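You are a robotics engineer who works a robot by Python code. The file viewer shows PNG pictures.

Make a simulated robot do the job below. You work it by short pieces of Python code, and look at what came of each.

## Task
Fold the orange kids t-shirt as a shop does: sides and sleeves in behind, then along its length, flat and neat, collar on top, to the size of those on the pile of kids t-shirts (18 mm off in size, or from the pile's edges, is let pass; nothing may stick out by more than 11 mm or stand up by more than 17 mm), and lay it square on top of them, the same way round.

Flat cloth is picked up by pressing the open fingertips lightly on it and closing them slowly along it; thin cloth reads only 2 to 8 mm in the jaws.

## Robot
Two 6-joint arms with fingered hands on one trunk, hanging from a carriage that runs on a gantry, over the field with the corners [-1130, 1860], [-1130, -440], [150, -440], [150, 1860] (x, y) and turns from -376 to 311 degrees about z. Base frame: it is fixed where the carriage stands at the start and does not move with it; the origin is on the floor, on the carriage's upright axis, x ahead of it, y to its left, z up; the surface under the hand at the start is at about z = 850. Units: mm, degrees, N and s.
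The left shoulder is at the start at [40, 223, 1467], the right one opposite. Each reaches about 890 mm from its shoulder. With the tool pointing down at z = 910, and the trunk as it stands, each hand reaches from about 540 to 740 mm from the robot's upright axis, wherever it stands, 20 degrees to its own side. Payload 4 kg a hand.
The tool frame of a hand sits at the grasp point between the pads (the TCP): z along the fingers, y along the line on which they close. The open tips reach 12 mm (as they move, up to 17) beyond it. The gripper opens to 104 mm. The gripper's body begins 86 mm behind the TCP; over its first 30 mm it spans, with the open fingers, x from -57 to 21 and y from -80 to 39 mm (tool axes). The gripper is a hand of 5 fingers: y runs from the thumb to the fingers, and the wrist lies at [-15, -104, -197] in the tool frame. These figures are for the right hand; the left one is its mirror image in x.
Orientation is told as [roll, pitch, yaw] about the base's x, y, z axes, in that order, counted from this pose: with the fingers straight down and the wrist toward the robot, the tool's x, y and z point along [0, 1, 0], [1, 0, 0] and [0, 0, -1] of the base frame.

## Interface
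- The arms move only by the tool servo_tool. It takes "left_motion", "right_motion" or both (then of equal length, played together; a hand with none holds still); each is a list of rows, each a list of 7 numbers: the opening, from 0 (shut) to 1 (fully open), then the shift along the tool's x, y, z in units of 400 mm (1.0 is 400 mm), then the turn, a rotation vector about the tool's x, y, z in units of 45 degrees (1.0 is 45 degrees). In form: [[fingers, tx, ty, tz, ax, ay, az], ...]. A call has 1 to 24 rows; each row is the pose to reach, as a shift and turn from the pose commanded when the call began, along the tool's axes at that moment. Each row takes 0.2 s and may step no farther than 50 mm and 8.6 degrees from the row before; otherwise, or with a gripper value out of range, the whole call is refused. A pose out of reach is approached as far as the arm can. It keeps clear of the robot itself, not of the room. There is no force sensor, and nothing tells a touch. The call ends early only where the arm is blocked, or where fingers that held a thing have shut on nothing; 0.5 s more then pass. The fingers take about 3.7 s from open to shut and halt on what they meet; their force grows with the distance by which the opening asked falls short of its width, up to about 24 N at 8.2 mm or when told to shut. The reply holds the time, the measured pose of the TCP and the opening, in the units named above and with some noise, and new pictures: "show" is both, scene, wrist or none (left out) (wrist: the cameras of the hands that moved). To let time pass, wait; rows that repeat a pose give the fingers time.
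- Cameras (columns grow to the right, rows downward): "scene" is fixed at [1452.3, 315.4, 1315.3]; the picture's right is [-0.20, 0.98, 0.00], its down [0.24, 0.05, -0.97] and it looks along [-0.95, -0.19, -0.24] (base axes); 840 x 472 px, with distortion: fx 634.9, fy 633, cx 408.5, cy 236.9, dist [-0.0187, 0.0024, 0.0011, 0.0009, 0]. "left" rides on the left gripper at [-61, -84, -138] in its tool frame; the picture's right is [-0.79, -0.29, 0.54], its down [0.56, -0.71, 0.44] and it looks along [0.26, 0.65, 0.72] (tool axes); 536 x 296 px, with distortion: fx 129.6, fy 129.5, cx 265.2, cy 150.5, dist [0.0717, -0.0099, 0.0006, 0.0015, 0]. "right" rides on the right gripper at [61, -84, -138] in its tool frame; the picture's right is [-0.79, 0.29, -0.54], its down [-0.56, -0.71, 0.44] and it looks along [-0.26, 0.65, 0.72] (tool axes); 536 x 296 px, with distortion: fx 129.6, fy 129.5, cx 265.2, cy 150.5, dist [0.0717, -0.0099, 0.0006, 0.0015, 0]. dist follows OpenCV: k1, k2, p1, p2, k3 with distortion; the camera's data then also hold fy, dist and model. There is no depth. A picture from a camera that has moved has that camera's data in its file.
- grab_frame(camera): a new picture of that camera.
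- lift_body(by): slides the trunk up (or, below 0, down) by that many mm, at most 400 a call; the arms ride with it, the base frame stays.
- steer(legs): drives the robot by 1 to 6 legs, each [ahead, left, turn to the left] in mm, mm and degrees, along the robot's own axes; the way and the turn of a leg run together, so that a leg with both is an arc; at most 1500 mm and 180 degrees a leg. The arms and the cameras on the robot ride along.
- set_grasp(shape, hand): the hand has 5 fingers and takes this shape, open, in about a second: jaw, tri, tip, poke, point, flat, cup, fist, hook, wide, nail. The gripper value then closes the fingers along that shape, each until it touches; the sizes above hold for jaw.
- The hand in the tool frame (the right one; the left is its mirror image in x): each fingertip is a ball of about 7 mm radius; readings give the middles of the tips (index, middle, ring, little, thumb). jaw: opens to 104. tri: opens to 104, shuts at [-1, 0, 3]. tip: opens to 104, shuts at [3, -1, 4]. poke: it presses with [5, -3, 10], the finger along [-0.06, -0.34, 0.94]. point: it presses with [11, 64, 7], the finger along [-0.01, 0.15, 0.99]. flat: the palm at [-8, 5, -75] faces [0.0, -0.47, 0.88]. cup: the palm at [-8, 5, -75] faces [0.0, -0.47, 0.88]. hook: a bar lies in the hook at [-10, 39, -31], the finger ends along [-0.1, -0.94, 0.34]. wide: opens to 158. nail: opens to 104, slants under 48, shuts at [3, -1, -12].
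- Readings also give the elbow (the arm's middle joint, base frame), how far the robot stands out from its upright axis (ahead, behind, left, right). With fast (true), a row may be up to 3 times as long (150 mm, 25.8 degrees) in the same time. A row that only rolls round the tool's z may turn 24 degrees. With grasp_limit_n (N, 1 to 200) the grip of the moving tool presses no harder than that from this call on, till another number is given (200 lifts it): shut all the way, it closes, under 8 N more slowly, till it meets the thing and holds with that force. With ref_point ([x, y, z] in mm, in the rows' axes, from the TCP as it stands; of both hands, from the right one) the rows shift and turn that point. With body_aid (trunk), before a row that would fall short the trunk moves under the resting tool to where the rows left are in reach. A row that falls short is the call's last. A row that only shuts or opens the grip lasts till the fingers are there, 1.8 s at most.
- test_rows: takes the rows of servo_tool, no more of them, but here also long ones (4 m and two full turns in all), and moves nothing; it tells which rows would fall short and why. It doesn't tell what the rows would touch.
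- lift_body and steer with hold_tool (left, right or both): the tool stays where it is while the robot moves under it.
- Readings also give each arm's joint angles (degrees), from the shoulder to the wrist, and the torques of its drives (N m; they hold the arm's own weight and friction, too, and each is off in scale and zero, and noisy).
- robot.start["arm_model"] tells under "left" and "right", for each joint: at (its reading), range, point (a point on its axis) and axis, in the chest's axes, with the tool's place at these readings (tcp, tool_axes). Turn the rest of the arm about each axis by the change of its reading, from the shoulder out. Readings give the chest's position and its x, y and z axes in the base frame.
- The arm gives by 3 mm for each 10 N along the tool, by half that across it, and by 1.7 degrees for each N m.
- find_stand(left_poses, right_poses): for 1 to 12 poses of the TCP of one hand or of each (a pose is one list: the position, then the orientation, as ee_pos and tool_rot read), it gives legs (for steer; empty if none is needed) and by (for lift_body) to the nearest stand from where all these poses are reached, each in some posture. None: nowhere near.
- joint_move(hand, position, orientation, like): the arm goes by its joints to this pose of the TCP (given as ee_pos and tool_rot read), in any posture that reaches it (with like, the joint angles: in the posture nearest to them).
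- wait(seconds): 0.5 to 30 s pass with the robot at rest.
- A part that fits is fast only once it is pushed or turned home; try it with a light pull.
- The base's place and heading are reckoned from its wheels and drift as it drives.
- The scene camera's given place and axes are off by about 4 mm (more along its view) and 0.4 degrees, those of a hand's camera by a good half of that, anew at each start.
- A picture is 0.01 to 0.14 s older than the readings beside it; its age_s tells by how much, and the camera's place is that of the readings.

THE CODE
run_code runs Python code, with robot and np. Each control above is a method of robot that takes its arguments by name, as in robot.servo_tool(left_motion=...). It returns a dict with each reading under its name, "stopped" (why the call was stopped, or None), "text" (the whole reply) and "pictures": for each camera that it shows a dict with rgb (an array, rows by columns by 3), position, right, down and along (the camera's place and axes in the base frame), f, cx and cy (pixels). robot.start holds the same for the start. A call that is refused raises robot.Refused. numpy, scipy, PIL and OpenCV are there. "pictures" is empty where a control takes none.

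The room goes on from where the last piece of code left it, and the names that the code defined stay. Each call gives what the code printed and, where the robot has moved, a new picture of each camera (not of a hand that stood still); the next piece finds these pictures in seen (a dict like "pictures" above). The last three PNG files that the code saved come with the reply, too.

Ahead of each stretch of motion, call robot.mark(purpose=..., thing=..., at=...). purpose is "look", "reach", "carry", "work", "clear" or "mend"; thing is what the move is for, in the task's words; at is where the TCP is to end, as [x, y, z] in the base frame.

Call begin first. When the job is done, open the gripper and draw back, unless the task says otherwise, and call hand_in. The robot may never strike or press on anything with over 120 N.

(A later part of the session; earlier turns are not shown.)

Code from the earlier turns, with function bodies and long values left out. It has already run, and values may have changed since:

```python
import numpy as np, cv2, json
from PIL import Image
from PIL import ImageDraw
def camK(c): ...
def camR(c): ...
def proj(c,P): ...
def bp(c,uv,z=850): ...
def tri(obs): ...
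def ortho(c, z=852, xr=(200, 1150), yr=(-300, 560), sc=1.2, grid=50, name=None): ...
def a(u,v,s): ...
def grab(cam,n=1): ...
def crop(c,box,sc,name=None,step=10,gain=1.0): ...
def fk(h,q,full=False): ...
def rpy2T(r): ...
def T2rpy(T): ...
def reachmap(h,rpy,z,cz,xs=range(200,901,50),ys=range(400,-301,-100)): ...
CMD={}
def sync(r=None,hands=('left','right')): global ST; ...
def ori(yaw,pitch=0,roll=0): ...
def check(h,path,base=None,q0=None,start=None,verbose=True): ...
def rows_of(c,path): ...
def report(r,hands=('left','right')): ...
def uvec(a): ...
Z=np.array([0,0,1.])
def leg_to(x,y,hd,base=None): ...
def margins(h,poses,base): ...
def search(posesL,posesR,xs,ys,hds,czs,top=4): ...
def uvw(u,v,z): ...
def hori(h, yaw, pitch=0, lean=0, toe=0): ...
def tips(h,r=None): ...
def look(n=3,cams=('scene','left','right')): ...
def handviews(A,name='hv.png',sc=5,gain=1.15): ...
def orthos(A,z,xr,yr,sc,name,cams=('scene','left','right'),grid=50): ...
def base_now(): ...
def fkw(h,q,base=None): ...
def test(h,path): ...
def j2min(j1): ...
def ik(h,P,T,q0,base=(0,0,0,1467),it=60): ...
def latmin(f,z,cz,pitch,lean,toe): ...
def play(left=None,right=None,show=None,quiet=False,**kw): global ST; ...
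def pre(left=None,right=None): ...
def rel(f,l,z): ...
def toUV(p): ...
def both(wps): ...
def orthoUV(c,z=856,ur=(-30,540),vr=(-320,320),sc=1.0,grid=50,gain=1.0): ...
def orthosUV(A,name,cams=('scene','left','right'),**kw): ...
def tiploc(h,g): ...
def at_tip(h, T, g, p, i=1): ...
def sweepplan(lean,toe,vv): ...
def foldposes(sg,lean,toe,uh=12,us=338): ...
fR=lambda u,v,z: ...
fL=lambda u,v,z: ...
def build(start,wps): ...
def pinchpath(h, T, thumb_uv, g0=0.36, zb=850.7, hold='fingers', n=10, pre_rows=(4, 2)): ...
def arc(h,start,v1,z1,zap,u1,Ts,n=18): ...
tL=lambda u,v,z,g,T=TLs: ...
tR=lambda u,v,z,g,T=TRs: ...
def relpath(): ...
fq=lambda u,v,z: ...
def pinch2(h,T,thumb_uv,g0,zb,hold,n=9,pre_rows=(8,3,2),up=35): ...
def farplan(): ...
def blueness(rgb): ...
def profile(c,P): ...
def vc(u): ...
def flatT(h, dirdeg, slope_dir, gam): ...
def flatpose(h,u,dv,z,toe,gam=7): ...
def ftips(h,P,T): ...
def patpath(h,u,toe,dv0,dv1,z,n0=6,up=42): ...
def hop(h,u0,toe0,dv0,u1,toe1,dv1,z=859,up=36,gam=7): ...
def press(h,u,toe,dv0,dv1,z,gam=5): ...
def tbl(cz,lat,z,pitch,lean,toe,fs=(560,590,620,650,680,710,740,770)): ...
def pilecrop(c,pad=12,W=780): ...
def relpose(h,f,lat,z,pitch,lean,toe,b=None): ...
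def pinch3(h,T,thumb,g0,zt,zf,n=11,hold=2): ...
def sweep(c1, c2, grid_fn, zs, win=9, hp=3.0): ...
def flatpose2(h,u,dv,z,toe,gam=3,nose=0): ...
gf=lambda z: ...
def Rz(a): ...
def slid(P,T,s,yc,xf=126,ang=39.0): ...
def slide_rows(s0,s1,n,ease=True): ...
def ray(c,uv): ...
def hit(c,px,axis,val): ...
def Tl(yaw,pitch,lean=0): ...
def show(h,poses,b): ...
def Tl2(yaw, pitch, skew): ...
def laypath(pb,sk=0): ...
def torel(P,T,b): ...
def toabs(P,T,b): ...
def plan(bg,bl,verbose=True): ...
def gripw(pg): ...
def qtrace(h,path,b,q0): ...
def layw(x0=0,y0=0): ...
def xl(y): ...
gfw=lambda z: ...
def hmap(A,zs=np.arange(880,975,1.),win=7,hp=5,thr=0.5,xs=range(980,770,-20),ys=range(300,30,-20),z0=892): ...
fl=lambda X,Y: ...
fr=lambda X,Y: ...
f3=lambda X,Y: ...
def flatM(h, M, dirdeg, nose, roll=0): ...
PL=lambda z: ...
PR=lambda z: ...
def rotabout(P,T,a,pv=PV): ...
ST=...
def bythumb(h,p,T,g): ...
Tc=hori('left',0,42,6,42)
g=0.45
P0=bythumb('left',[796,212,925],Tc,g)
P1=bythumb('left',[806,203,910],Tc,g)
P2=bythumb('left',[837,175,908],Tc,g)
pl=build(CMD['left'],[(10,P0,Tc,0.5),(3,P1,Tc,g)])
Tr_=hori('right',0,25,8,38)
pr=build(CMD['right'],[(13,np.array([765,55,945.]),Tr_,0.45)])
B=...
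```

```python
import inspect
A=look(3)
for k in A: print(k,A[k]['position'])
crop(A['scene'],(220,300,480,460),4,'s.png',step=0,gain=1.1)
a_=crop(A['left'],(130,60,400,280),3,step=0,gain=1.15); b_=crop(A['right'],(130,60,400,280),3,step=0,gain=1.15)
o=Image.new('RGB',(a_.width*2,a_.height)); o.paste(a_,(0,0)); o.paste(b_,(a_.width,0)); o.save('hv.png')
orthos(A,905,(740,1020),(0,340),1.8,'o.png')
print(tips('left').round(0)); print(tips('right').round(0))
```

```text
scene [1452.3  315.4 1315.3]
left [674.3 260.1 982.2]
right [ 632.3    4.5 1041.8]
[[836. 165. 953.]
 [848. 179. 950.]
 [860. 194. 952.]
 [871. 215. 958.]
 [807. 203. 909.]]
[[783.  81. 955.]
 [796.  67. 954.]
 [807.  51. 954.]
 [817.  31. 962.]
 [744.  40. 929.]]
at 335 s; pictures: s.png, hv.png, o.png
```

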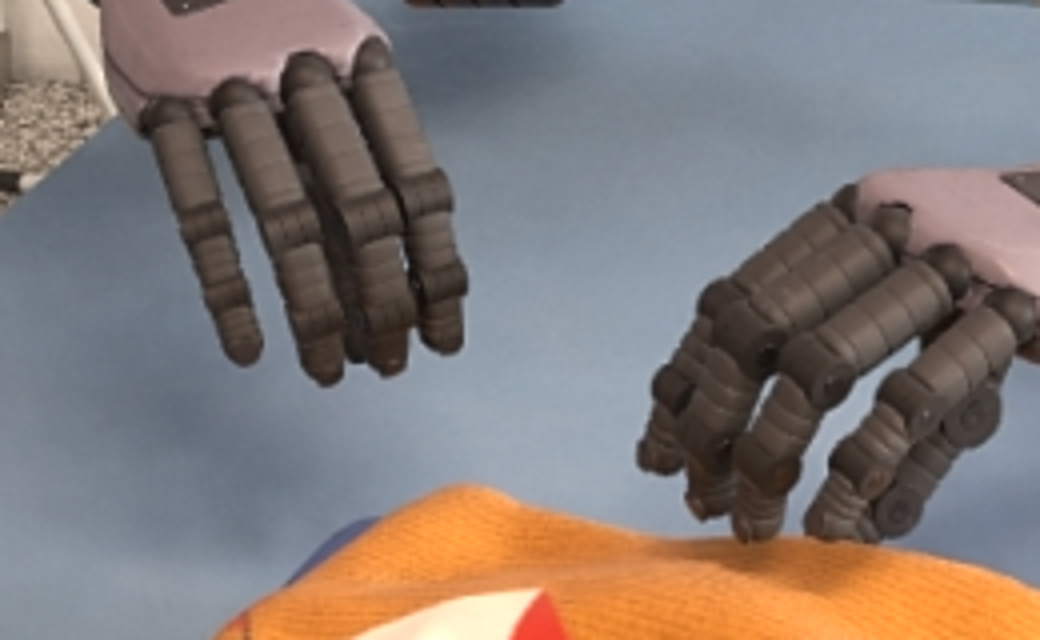

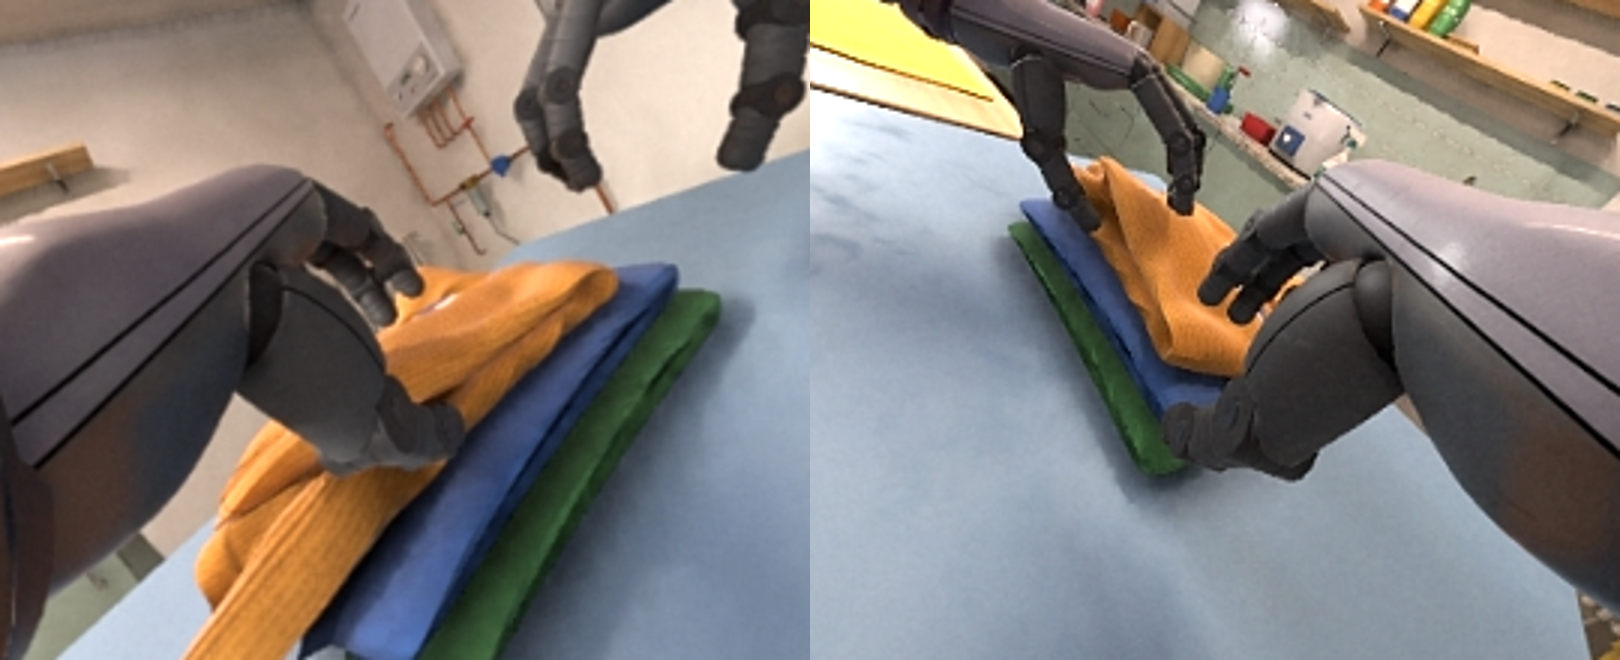

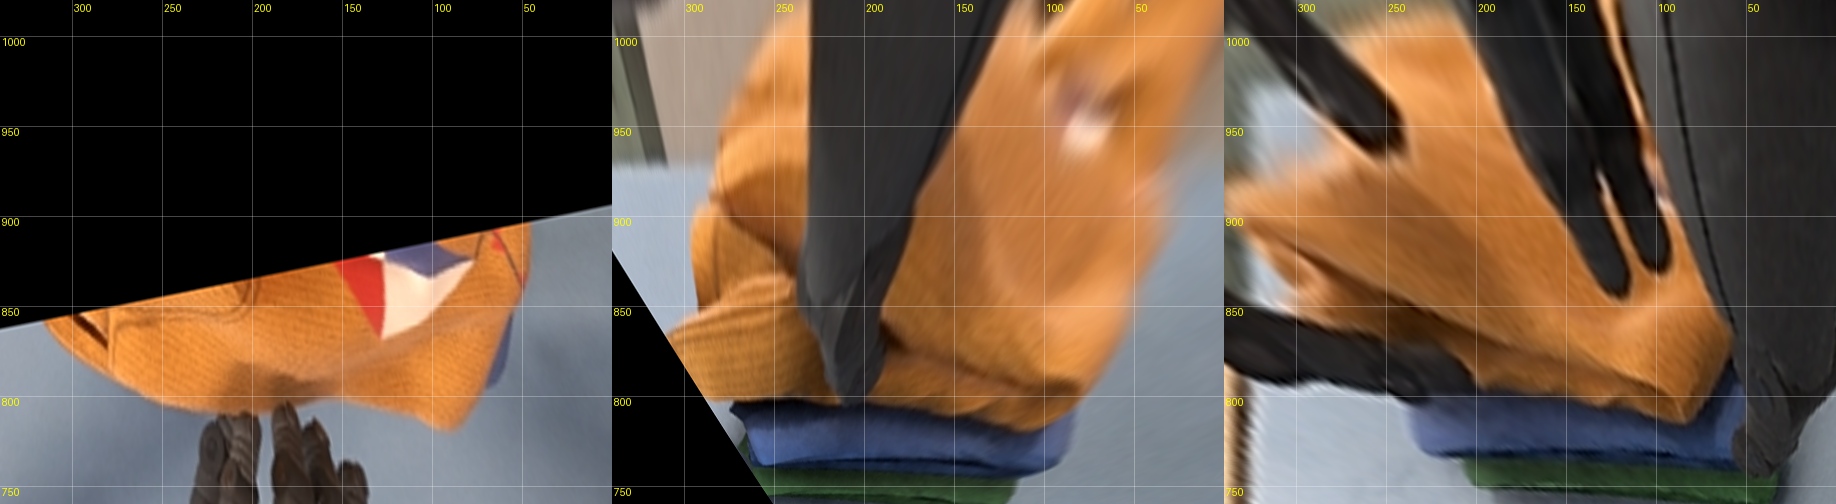

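```python
Image.fromarray(A['scene']['rgb']).resize((1680,944),Image.BICUBIC).save('s.png')
crop(A['left'],(180,130,380,296),7,'hv.png',step=0,gain=1.2)
crop(A['right'],(180,95,320,230),8,'o.png',step=0,gain=1.2)
print(ST['text'][:1500])
```

```text
time: 335.5
left_ee_pos: [822.3, 189.3, 932.8]
left_tool_rot: [-5.9, -42.1, -41.9]
left_gripper_width: 48.5
left_shape: jaw
left_fingertips: [[-8.2, 32.8, 3.6], [9.8, 30.3, 3.8], [29.0, 30.9, -0.6], [50.5, 31.0, -11.5], [0.0, -31.0, 3.9]]
left_joint angles: [29.0, -9.1, 0.0, 83.9, 49.7, -56.4, -48.4]
left_joint torques: [16.2, -2.98, -0.04, 8.4, 0.29, 0.59, 0.01]
left_elbow: [374.0, 329.0, 963.0]
right_ee_pos: [765.1, 55.9, 944.8]
right_tool_rot: [8.1, -25.0, 37.7]
right_gripper_width: 48.1
right_shape: jaw
right_fingertips: [[8.4, 31.0, 3.9], [-10.7, 32.2, 3.6], [-29.4, 31.1, 0.3], [-50.2, 30.9, -11.5], [0.2, -30.9, 3.2]]
right_joint angles: [25.6, -4.1, 0.0, 100.9, 35.8, -77.0, -27.7]
right_joint torques: [18.62, 0.25, -0.62, 5.83, 0.16, 1.2, 0.13]
right_elbow: [362.0, -38.0, 949.0]
left joints allow a turn about the tool's z of: [100.0, -10.0]
right joints allow a turn about the tool's z of: [20.0, -80.0]
trunk travel left (down, up): [-578.0, 222.0]
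robot x, y, heading: [147.6, 159.4, 0.8]
stands out: [740.0, 90.0, 290.0, 300.0]
chest position: [144.4, 158.5, 1245.5]
chest axes: [[1.0, 0.0088, 0.0001], [-0.0088, 1.0, 0.0], [-0.0001, 0.0, 1.0]]
at 335 s; pictures: s.png, hv.png, o.png
```

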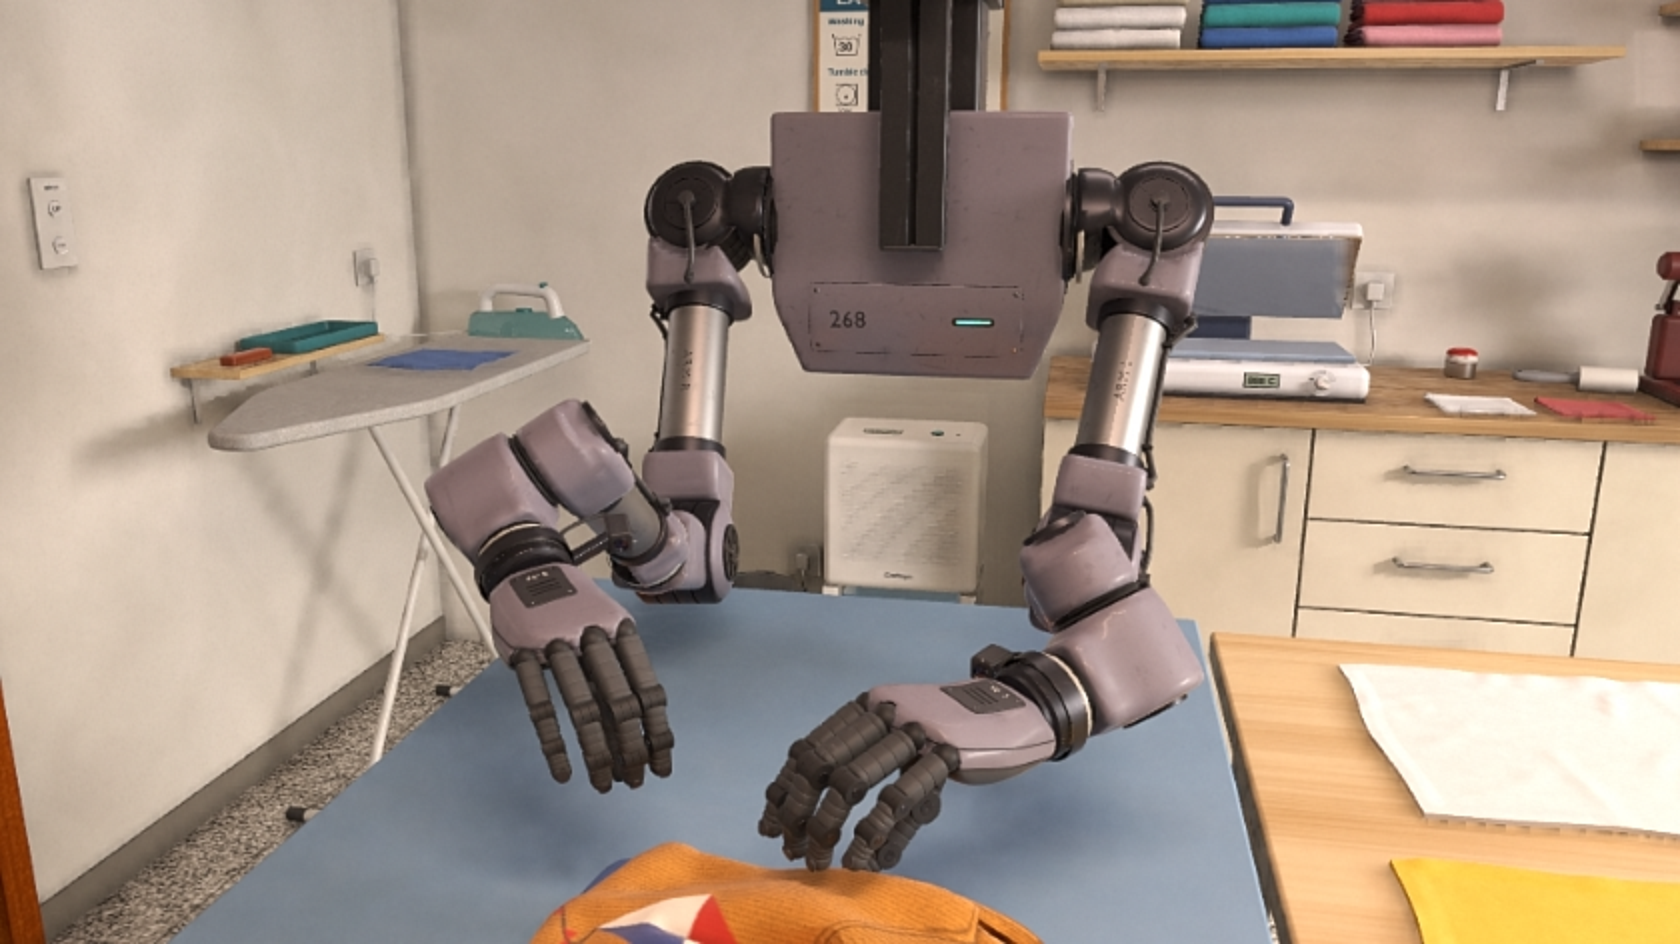

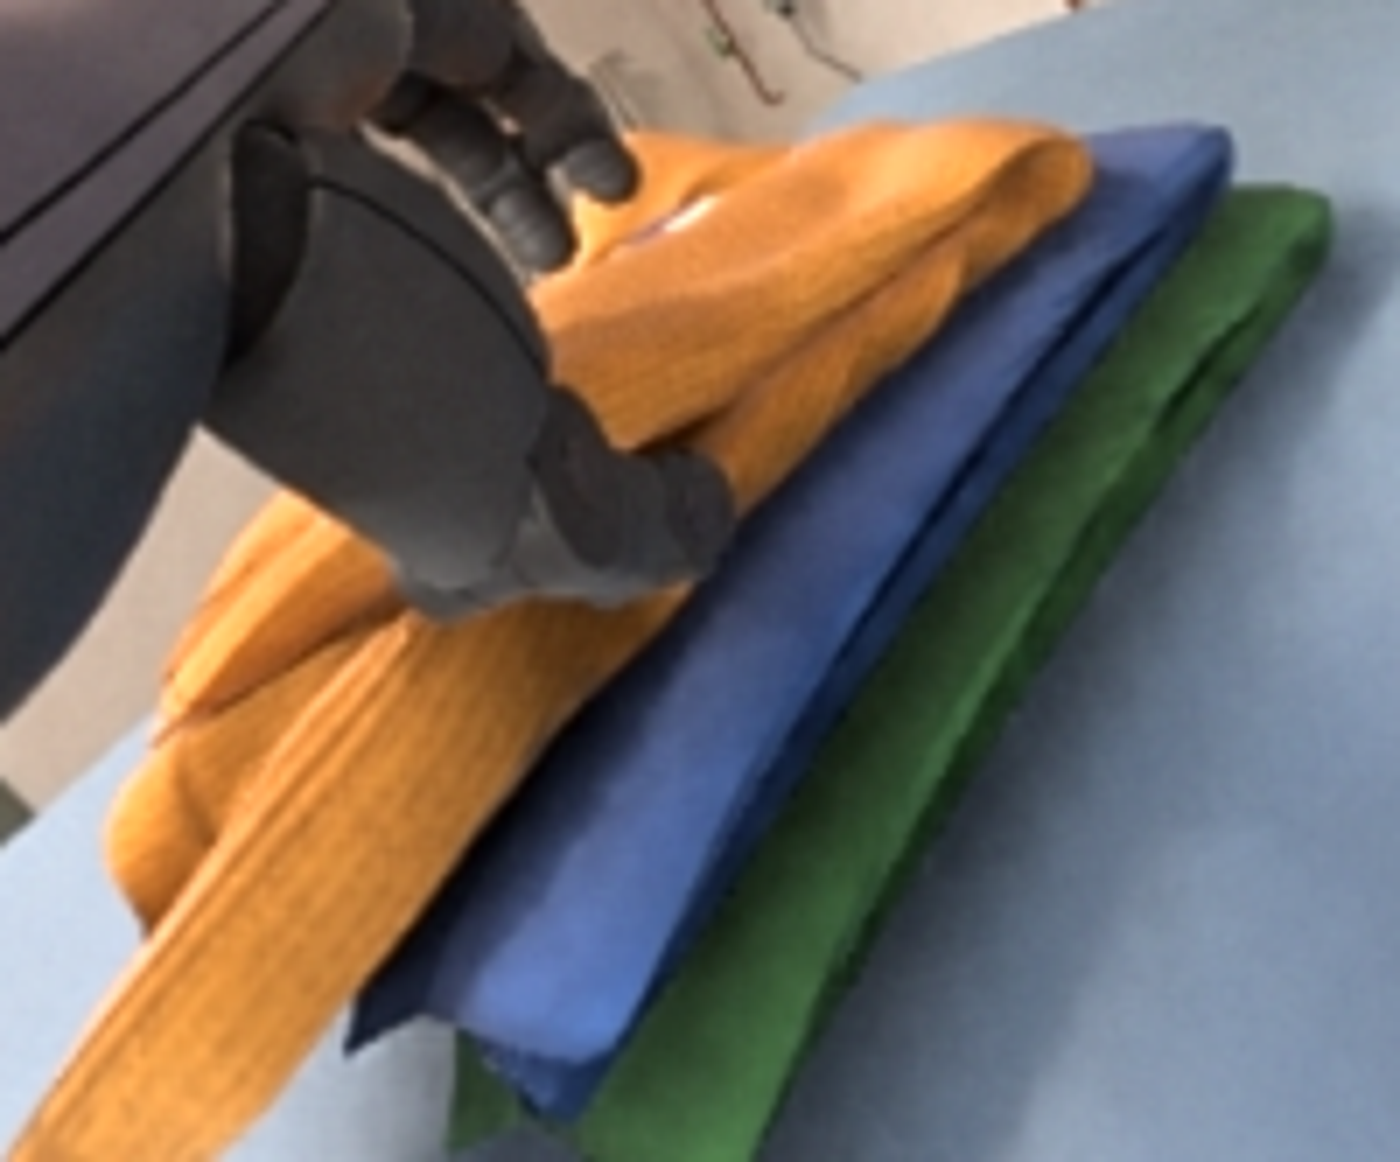

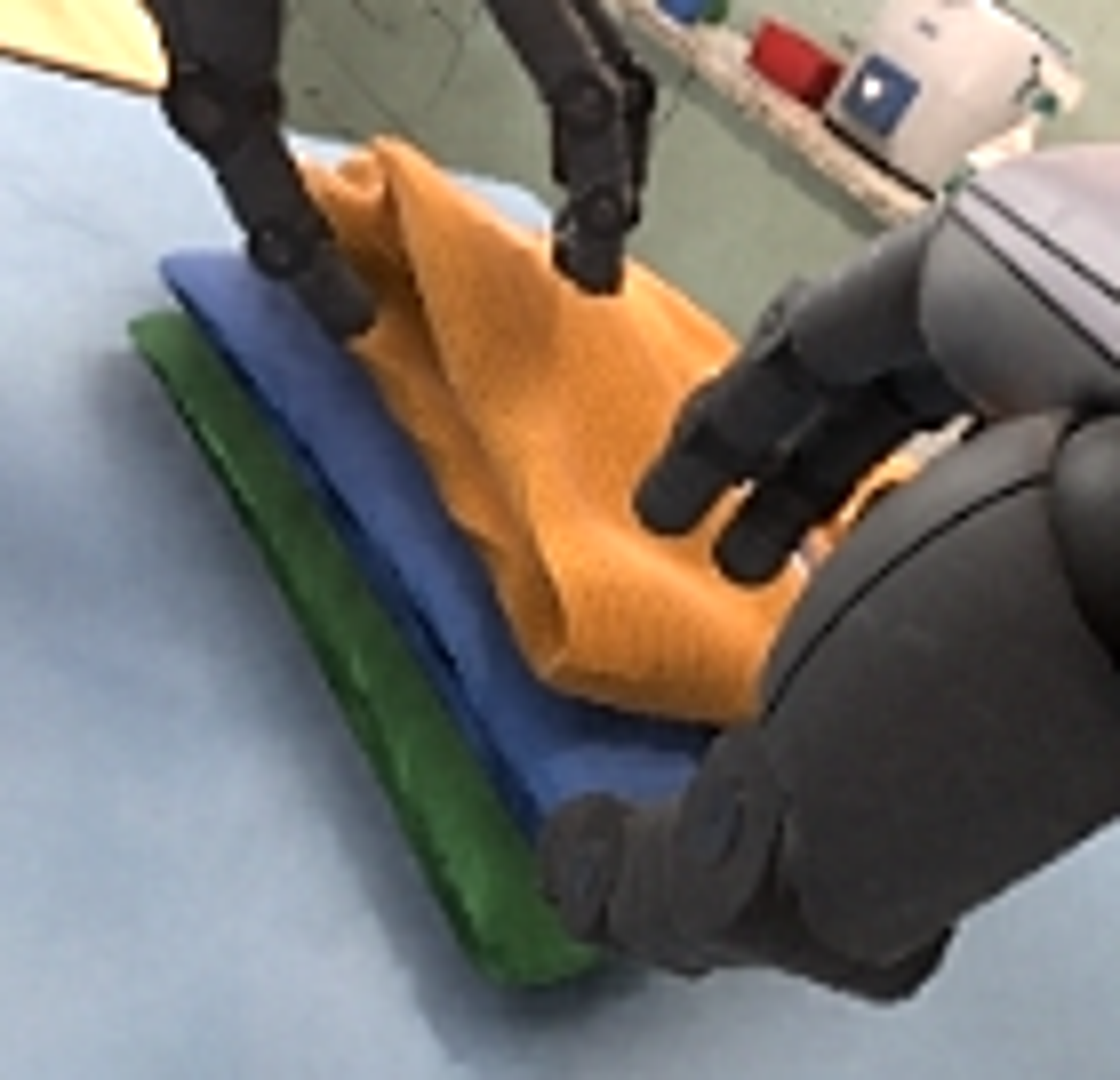

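```python
print(base_now())
Tc=CMD['left'][1]
thL=np.array([837,177,908.])
PLc=bythumb('left',thL,Tc,0.06)
print('left closed',PLc.round(0))
for by in (158,130,110,90):
    b=list(base_now()); b[1]=by
    print('base y',by)
    for a in (0,10,20):
        P,_=rotabout(PLc,Tc,18); T=Rz(a)@Tc
        q,e,mg=ik('left',P+Z*15,T,np.array(ST['left_joint angles']),b); print('  L',a,P.round(0),round(mg,1),round(e,1),q.round(0))
    for toe in (50,60,70,80):
        T=hori('right',0,25,8,toe)
        for P in ([808,85,905],[800,58,905]):
            q,e,mg=ik('right',np.array(P,float),T,np.array(ST['right_joint angles']),b); print('  R',toe,P,round(mg,1),round(e,1),q.round(0))
```

```text
(144.4, 158.5, 0.5041898451633419, 1245.5)
left closed [841. 174. 916.]
base y 158
  L 0 [805. 154. 916.] -0.3 0.0 [ 26. -15.   0.  87.  44. -57. -48.]
  L 10 [805. 154. 916.] -7.7 0.0 [ 22. -20.   0.  91.  31. -50. -43.]
  L 20 [805. 154. 916.] -11.2 42.2 [ 19. -23.   0.  92.  17. -42. -37.]
  R 50 [808, 85, 905] 15.0 0.0 [ 36.  -3.   0.  78.  47. -74. -44.]
  R 50 [800, 58, 905] 18.0 0.0 [ 34.   1.   0.  80.  50. -76. -44.]
  R 60 [808, 85, 905] 19.1 0.0 [ 42.  -1.   0.  68.  55. -80. -53.]
  R 60 [800, 58, 905] 21.8 0.0 [ 40.   3.   0.  71.  58. -81. -53.]
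  R 70 [808, 85, 905] 23.2 0.0 [ 49.   0.   0.  54.  60. -85. -64.]
  R 70 [800, 58, 905] 25.3 0.0 [ 47.   3.   0.  58.  63. -87. -63.]
  R 80 [808, 85, 905] 18.5 0.4 [ 67.   1.   0.  21.  63. -86. -83.]
  R 80 [800, 58, 905] 23.4 0.0 [ 59.   3.   0.  35.  64. -92. -77.]
base y 130
  L 0 [805. 154. 916.] 3.6 0.0 [ 26. -11.   0.  88.  48. -58. -48.]
  L 10 [805. 154. 916.] -3.7 0.0 [ 22. -16.   0.  92.  34. -51. -42.]
  L 20 [805. 154. 916.] -11.2 0.0 [ 19. -23.   0.  94.  20. -43. -36.]
  R 50 [808, 85, 905] 11.4 0.0 [ 36.  -7.   0.  77.  44. -73. -44.]
  R 50 [800, 58, 905] 14.2 0.0 [ 34.  -3.   0.  80.  47. -75. -43.]
  R 60 [808, 85, 905] 15.9 0.0 [ 42.  -4.   0.  68.  52. -79. -52.]
  R 60 [800, 58, 905] 18.4 0.0 [ 40.  -1.   0.  71.  55. -81. -52.]
  R 70 [808, 85, 905] 20.2 0.0 [ 49.  -2.   0.  55.  58. -84. -63.]
  R 70 [800, 58, 905] 22.2 0.0 [ 47.   0.   0.  59.  60. -86. -62.]
  R 80 [808, 85, 905] 21.2 0.0 [ 65.  -2.   0.  23.  62. -85. -81.]
  R 80 [800, 58, 905] 23.6 0.0 [ 58.   1.   0.  37.  63. -90. -75.]
base y 110
  L 0 [805. 154. 916.] 6.5 0.0 [ 26.  -8.   0.  89.  50. -58. -47.]
  L 10 [805. 154. 916.] -0.8 0.0 [ 22. -13.   0.  93.  37. -52. -41.]
  L 20 [805. 154. 916.] -8.2 0.0 [ 19. -20.   0.  95.  23. -45. -35.]
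  R 50 [808, 85, 905] 8.9 0.0 [ 36.  -9.   0.  76.  41. -73. -44.]
  R 50 [800, 58, 905] 11.6 0.0 [ 34.  -6.   0.  80.  44. -74. -43.]
  R 60 [808, 85, 905] 13.6 0.0 [ 42.  -6.   0.  67.  50. -78. -52.]
  R 60 [800, 58, 905] 16.0 0.0 [ 40.  -3.   0.  71.  52. -80. -52.]
  R 70 [808, 85, 905] 18.2 0.0 [ 49.  -5.   0.  54.  56. -83. -62.]
  R 70 [800, 58, 905] 20.0 0.0 [ 47.  -2.   0.  59.  58. -85. -61.]
  R 80 [808, 85, 905] 18.3 0.1 [ 67.  -4.   0.  20.  61. -83. -81.]
  R 80 [800, 58, 905] 21.7 0.0 [ 58.  -1.   0.  38.  61. -89. -75.]
base y 90
  L 0 [805. 154. 916.] 9.4 0.0 [ 26.  -5.   0.  89.  53. -58. -47.]
  L 10 [805. 154. 916.] 2.3 0.0 [ 22. -10.   0.  94.  40. -52. -40.]
  L 20 [805. 154. 916.] -5.2 0.0 [ 19. -17.   0.  96.  25. -45. -34.]
  R 50 [808, 85, 905] 6.5 0.0 [ 36. -12.   0.  75.  39. -72. -44.]
  R 50 [800, 58, 905] 9.0 0.0 [ 35.  -9.   0.  79.  41. -74. -43.]
  R 60 [808, 85, 905] 11.4 0.0 [ 42.  -9.   0.  66.  48. -77. -52.]
  R 60 [800, 58, 905] 13.6 0.0 [ 40.  -6.   0.  71.  50. -79. -51.]
  R 70 [808, 85, 905] 16.3 0.0 [ 50.  -7.   0.  53.  55. -81. -62.]
  R 70 [800, 58, 905] 17.9 0.0 [ 47.  -4.   0.  58.  56. -84. -61.]
  R 80 [808, 85, 905] 17.7 0.8 [ 67.  -5.   0.  20.  60. -81. -81.]
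  R 80 [800, 58, 905] 19.9 0.0 [ 58.  -3.   0.  38.  60. -88. -74.]
at 335 s; pictures: none, as the robot has not moved
```

```python
robot.mark(purpose='mend',thing='near side of the orange t-shirt',at=[852,163,932])
leg=leg_to(144,55,0.5); print(leg)
r=robot.steer(legs=[leg],hold_tool='both'); sync(r); report(r); print(base_now(), r['stopped'])
print(tips('left').round(0)); print(tips('right').round(0))
```

```text
[-1.3069652221843289, -103.49252072822324, -0.004189845163341865]
t 337.3 stopped None base [143.0, 105.4, 0.6] chest 1245.5
  left [822.2, 192.1, 932.6] [-5.9, -42.1, -41.8] w 46.2 dev [0. 0. 0.] q [28.9, -1.2, 0.0, 84.9, 57.4, -57.6, -48.1]
  right [765.2, 59.1, 944.9] [8.2, -24.9, 37.7] w 47.0 dev [0. 0. 0.] q [26.0, -14.0, 0.0, 98.9, 26.6, -76.6, -29.9]
(144.0, 103.9, 0.5901846750581589, 1245.5) None
[[835. 169. 951.]
 [848. 182. 949.]
 [860. 197. 951.]
 [870. 218. 958.]
 [807. 205. 909.]]
[[783.  84. 955.]
 [794.  70. 953.]
 [807.  55. 954.]
 [817.  35. 962.]
 [744.  43. 929.]]
at 337 s; pictures: scene, right
```

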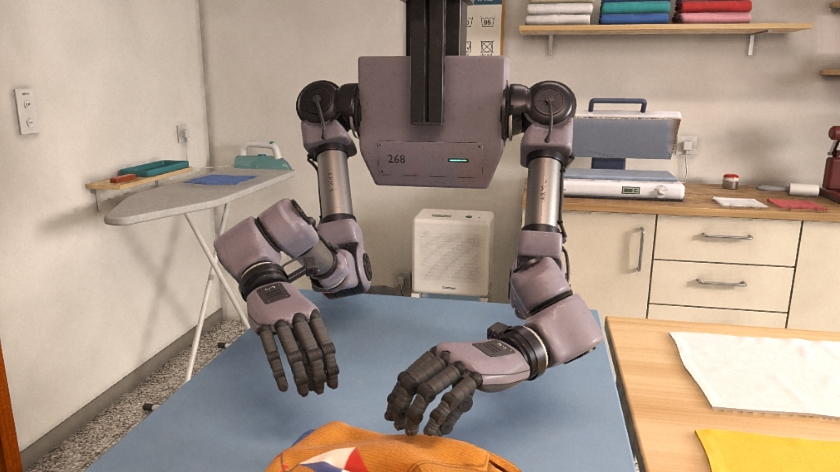

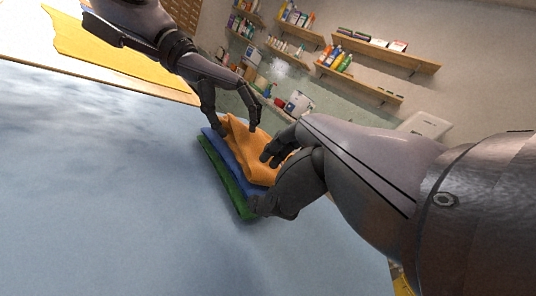

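```python
Tc=hori('left',0,42,6,47)
thL=np.array([837,178,908.])
TR=hori('right',0,38,6,56); nR=np.array([np.cos(np.radians(56)),np.sin(np.radians(56)),0])
e0=np.array([803,74,896.])
gR=0.42
pl=build(CMD['left'],[(4,bythumb('left',[815,200,909],Tc,0.45),Tc,0.45),(5,bythumb('left',thL,Tc,0.45),Tc,0.45)])
pr=build(CMD['right'],[(5,bythumb('right',e0-22*nR+Z*4,TR,gR),TR,gR),(2,bythumb('right',e0-10*nR,TR,gR),TR,gR),(2,bythumb('right',e0+8*nR,TR,gR),TR,gR)])
print(pre(pl,pr))
for h,p in (('left',pl),('right',pr)):
    P,T,g=p[-1]; print(h,P.round(0),(P+tiploc(h,g)@T.T).round(0))
```

```text
left: rows 9 margin 15.0 at 0 q=[ 30.  -1.   0.  84.  59. -58. -49.] err 0.0 step 7.7mm 1.3deg dq 1.9 elbow z 962
right: rows 9 margin 2.9 at 0 q=[ 27. -11.   0.  97.  33. -75. -33.] err 0.0 step 11.2mm 4.3deg dq 6.9 elbow z 958
True
left [852. 163. 931.] [[862. 139. 949.]
 [876. 151. 948.]
 [890. 164. 950.]
 [902. 184. 957.]
 [837. 178. 908.]]
right [820.  98. 916.] [[827. 123. 932.]
 [842. 114. 930.]
 [858. 103. 932.]
 [873.  86. 941.]
 [807.  81. 896.]]
at 337 s; pictures: scene
```

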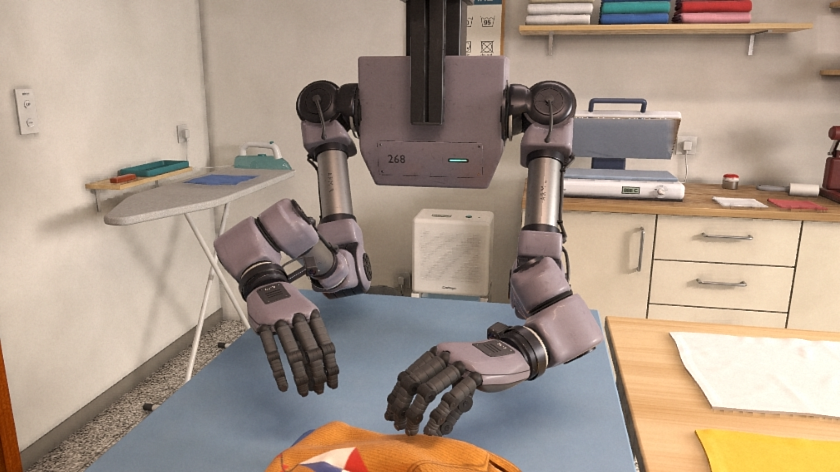

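```python
pr=build(CMD['right'],[(6,bythumb('right',e0-28*nR+Z*6,TR,gR),TR,gR),(3,bythumb('right',e0-17*nR+Z*0.5,TR,gR),TR,gR)])
r=play(pl,pr)
A=look(3)
print(tips('left').round(0)); print(tips('right').round(0))
crop(A['scene'],(240,340,540,472),5,'s.png',step=0,gain=1.1)
crop(A['left'],(180,110,380,280),6,'hv.png',step=0,gain=1.2)
crop(A['right'],(170,95,330,250),7,'o.png',step=0,gain=1.2)
```

```text
t 339.6 stopped None base [143.0, 105.2, 0.6] chest 1245.5
  left [851.8, 162.0, 931.4] [-5.9, -42.1, -47.1] w 46.2 dev [ 0.2 -0.8  0.4] q [37.5, -2.5, 0.0, 70.7, 62.3, -58.6, -56.2]
  right [805.7, 76.4, 917.5] [5.9, -37.8, 56.0] w 42.9 dev [-0.  -1.1  0.5] q [33.8, -4.0, 0.0, 77.2, 59.8, -68.4, -54.9]
[[863. 138. 950.]
 [876. 150. 948.]
 [890. 164. 950.]
 [902. 183. 957.]
 [837. 178. 908.]]
[[812. 101. 932.]
 [828.  93. 931.]
 [843.  82. 933.]
 [857.  64. 942.]
 [794.  60. 898.]]
at 340 s; pictures: scene, right, left, s.png, hv.png, o.png
```

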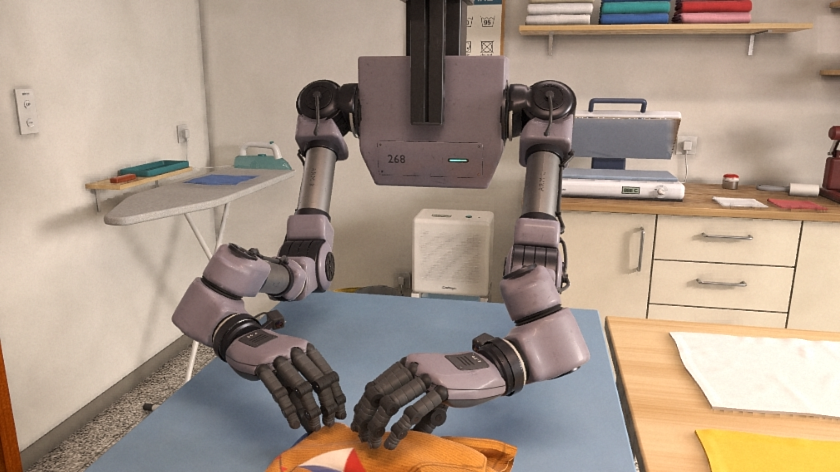

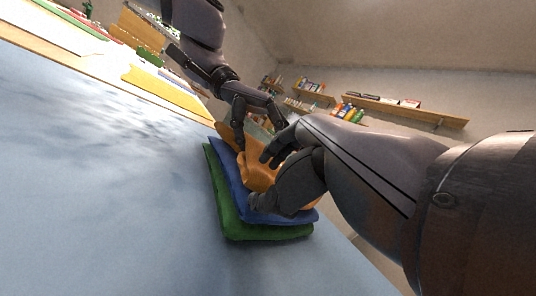

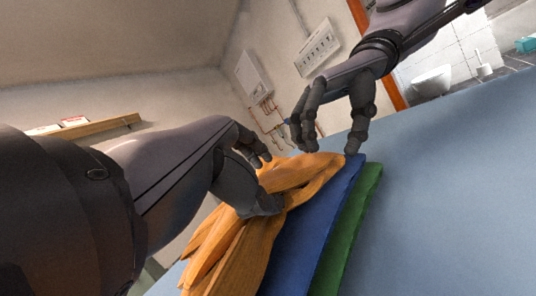

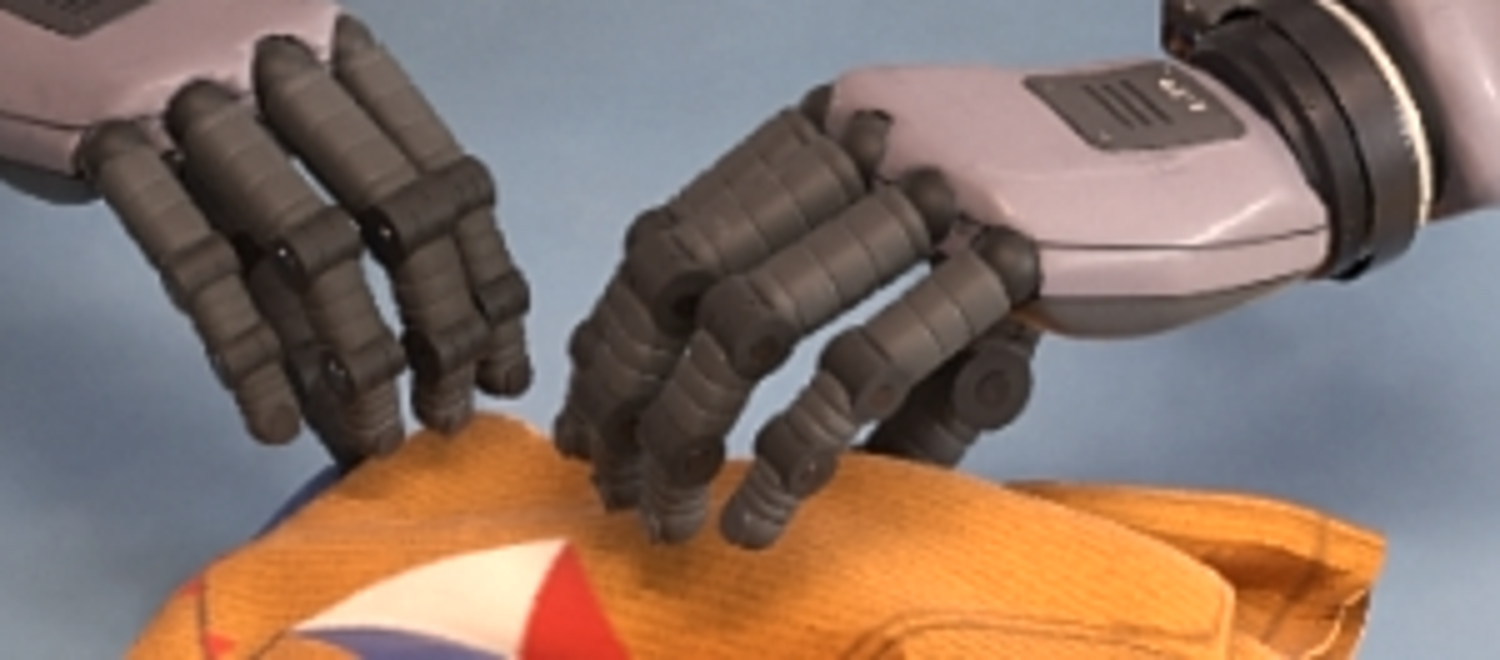

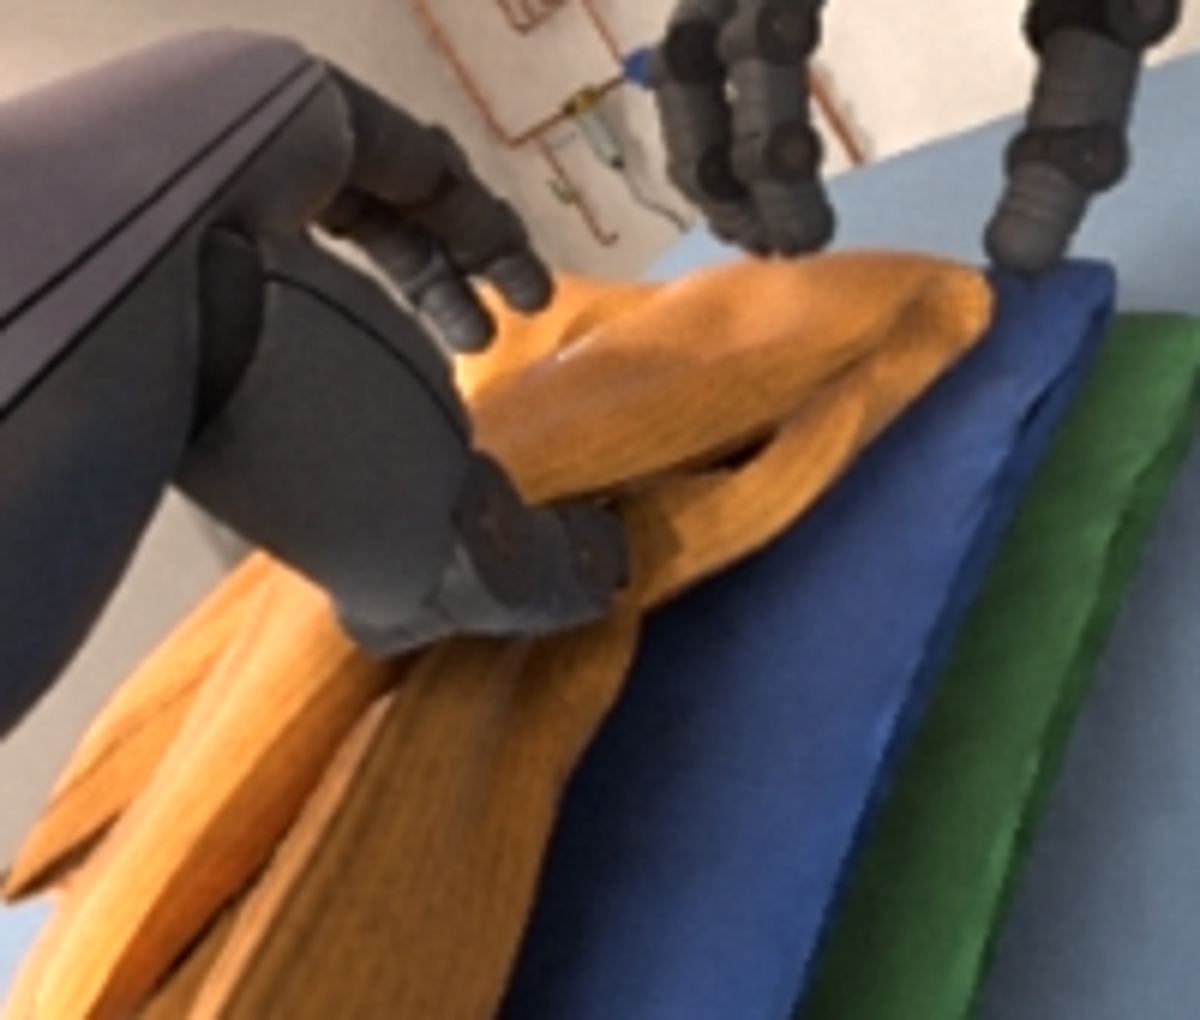

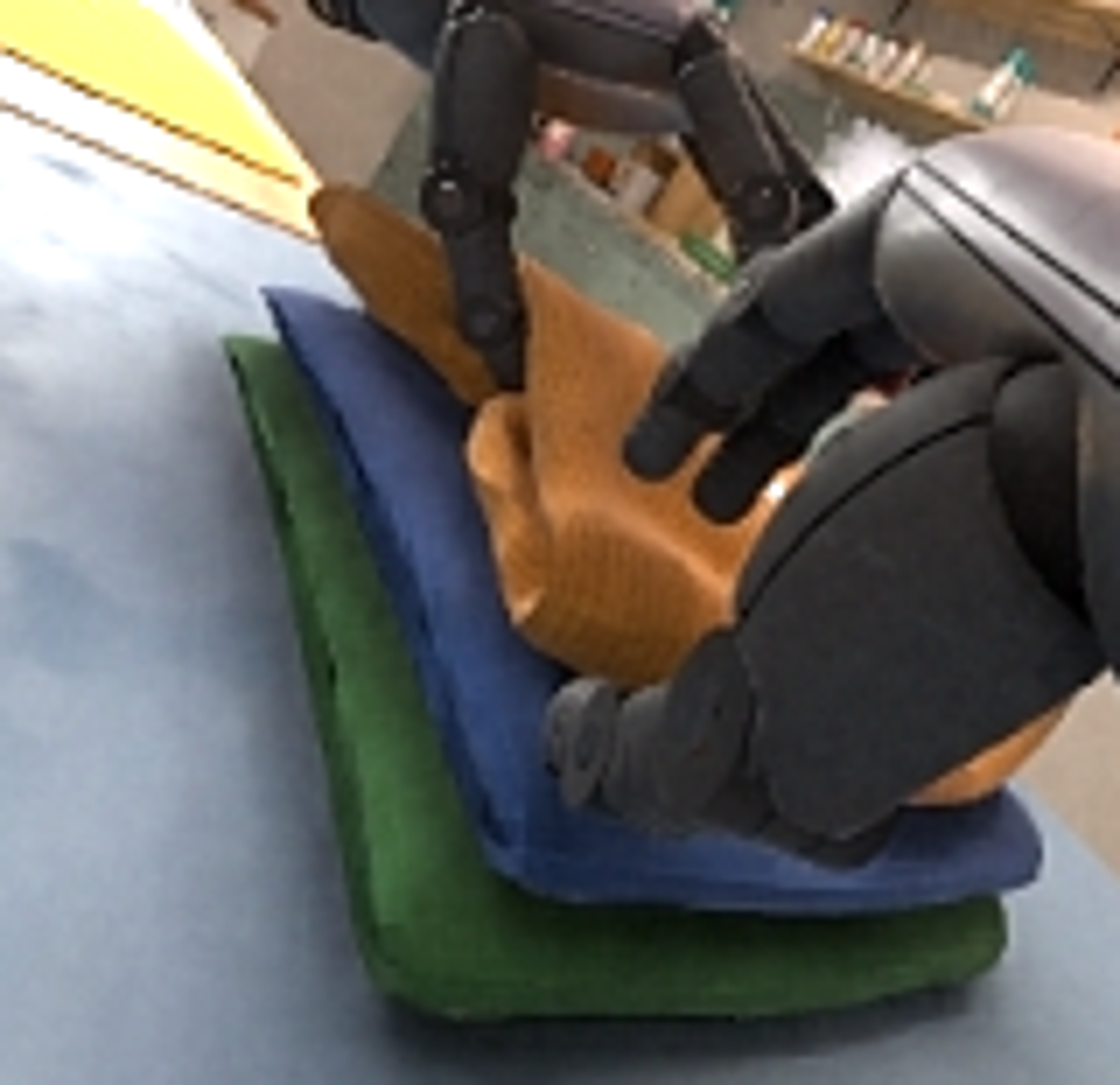

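```python
def marked(c,box,sc,pts,name=None,gain=1.2):
    im=crop(c,box,sc,step=10,gain=gain); d=ImageDraw.Draw(im)
    for lab,p in pts:
        u,v=proj(c,np.array(p,float)); X=(u-box[0]+.5)*sc;Y=(v-box[1]+.5)*sc
        d.ellipse([X-5,Y-5,X+5,Y+5],outline=(0,255,0),width=2); d.text((X+6,Y-6),lab,fill=(0,255,0))
    if name: im.save(name)
    return im
pts=[('Lt',tips('left')[4]),('Li',tips('left')[0]),('Lm',tips('left')[1]),('Rt',tips('right')[4]),('Ri',tips('right')[0]),('Rm',tips('right')[1])]
marked(A['left'],(230,130,370,250),9,pts,'hv.png'); marked(A['right'],(200,110,300,220),10,pts,'o.png'); marked(A['scene'],(270,390,530,472),6,pts,'s.png')
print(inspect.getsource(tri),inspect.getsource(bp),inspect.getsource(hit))
```

```text
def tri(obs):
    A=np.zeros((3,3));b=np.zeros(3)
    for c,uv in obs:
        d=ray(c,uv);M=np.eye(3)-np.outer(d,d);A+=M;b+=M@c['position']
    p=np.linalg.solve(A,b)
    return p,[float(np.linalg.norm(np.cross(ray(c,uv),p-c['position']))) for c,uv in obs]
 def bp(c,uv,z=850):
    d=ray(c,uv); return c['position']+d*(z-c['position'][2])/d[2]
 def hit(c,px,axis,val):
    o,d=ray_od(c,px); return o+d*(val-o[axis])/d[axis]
at 340 s; pictures: hv.png, o.png, s.png
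```

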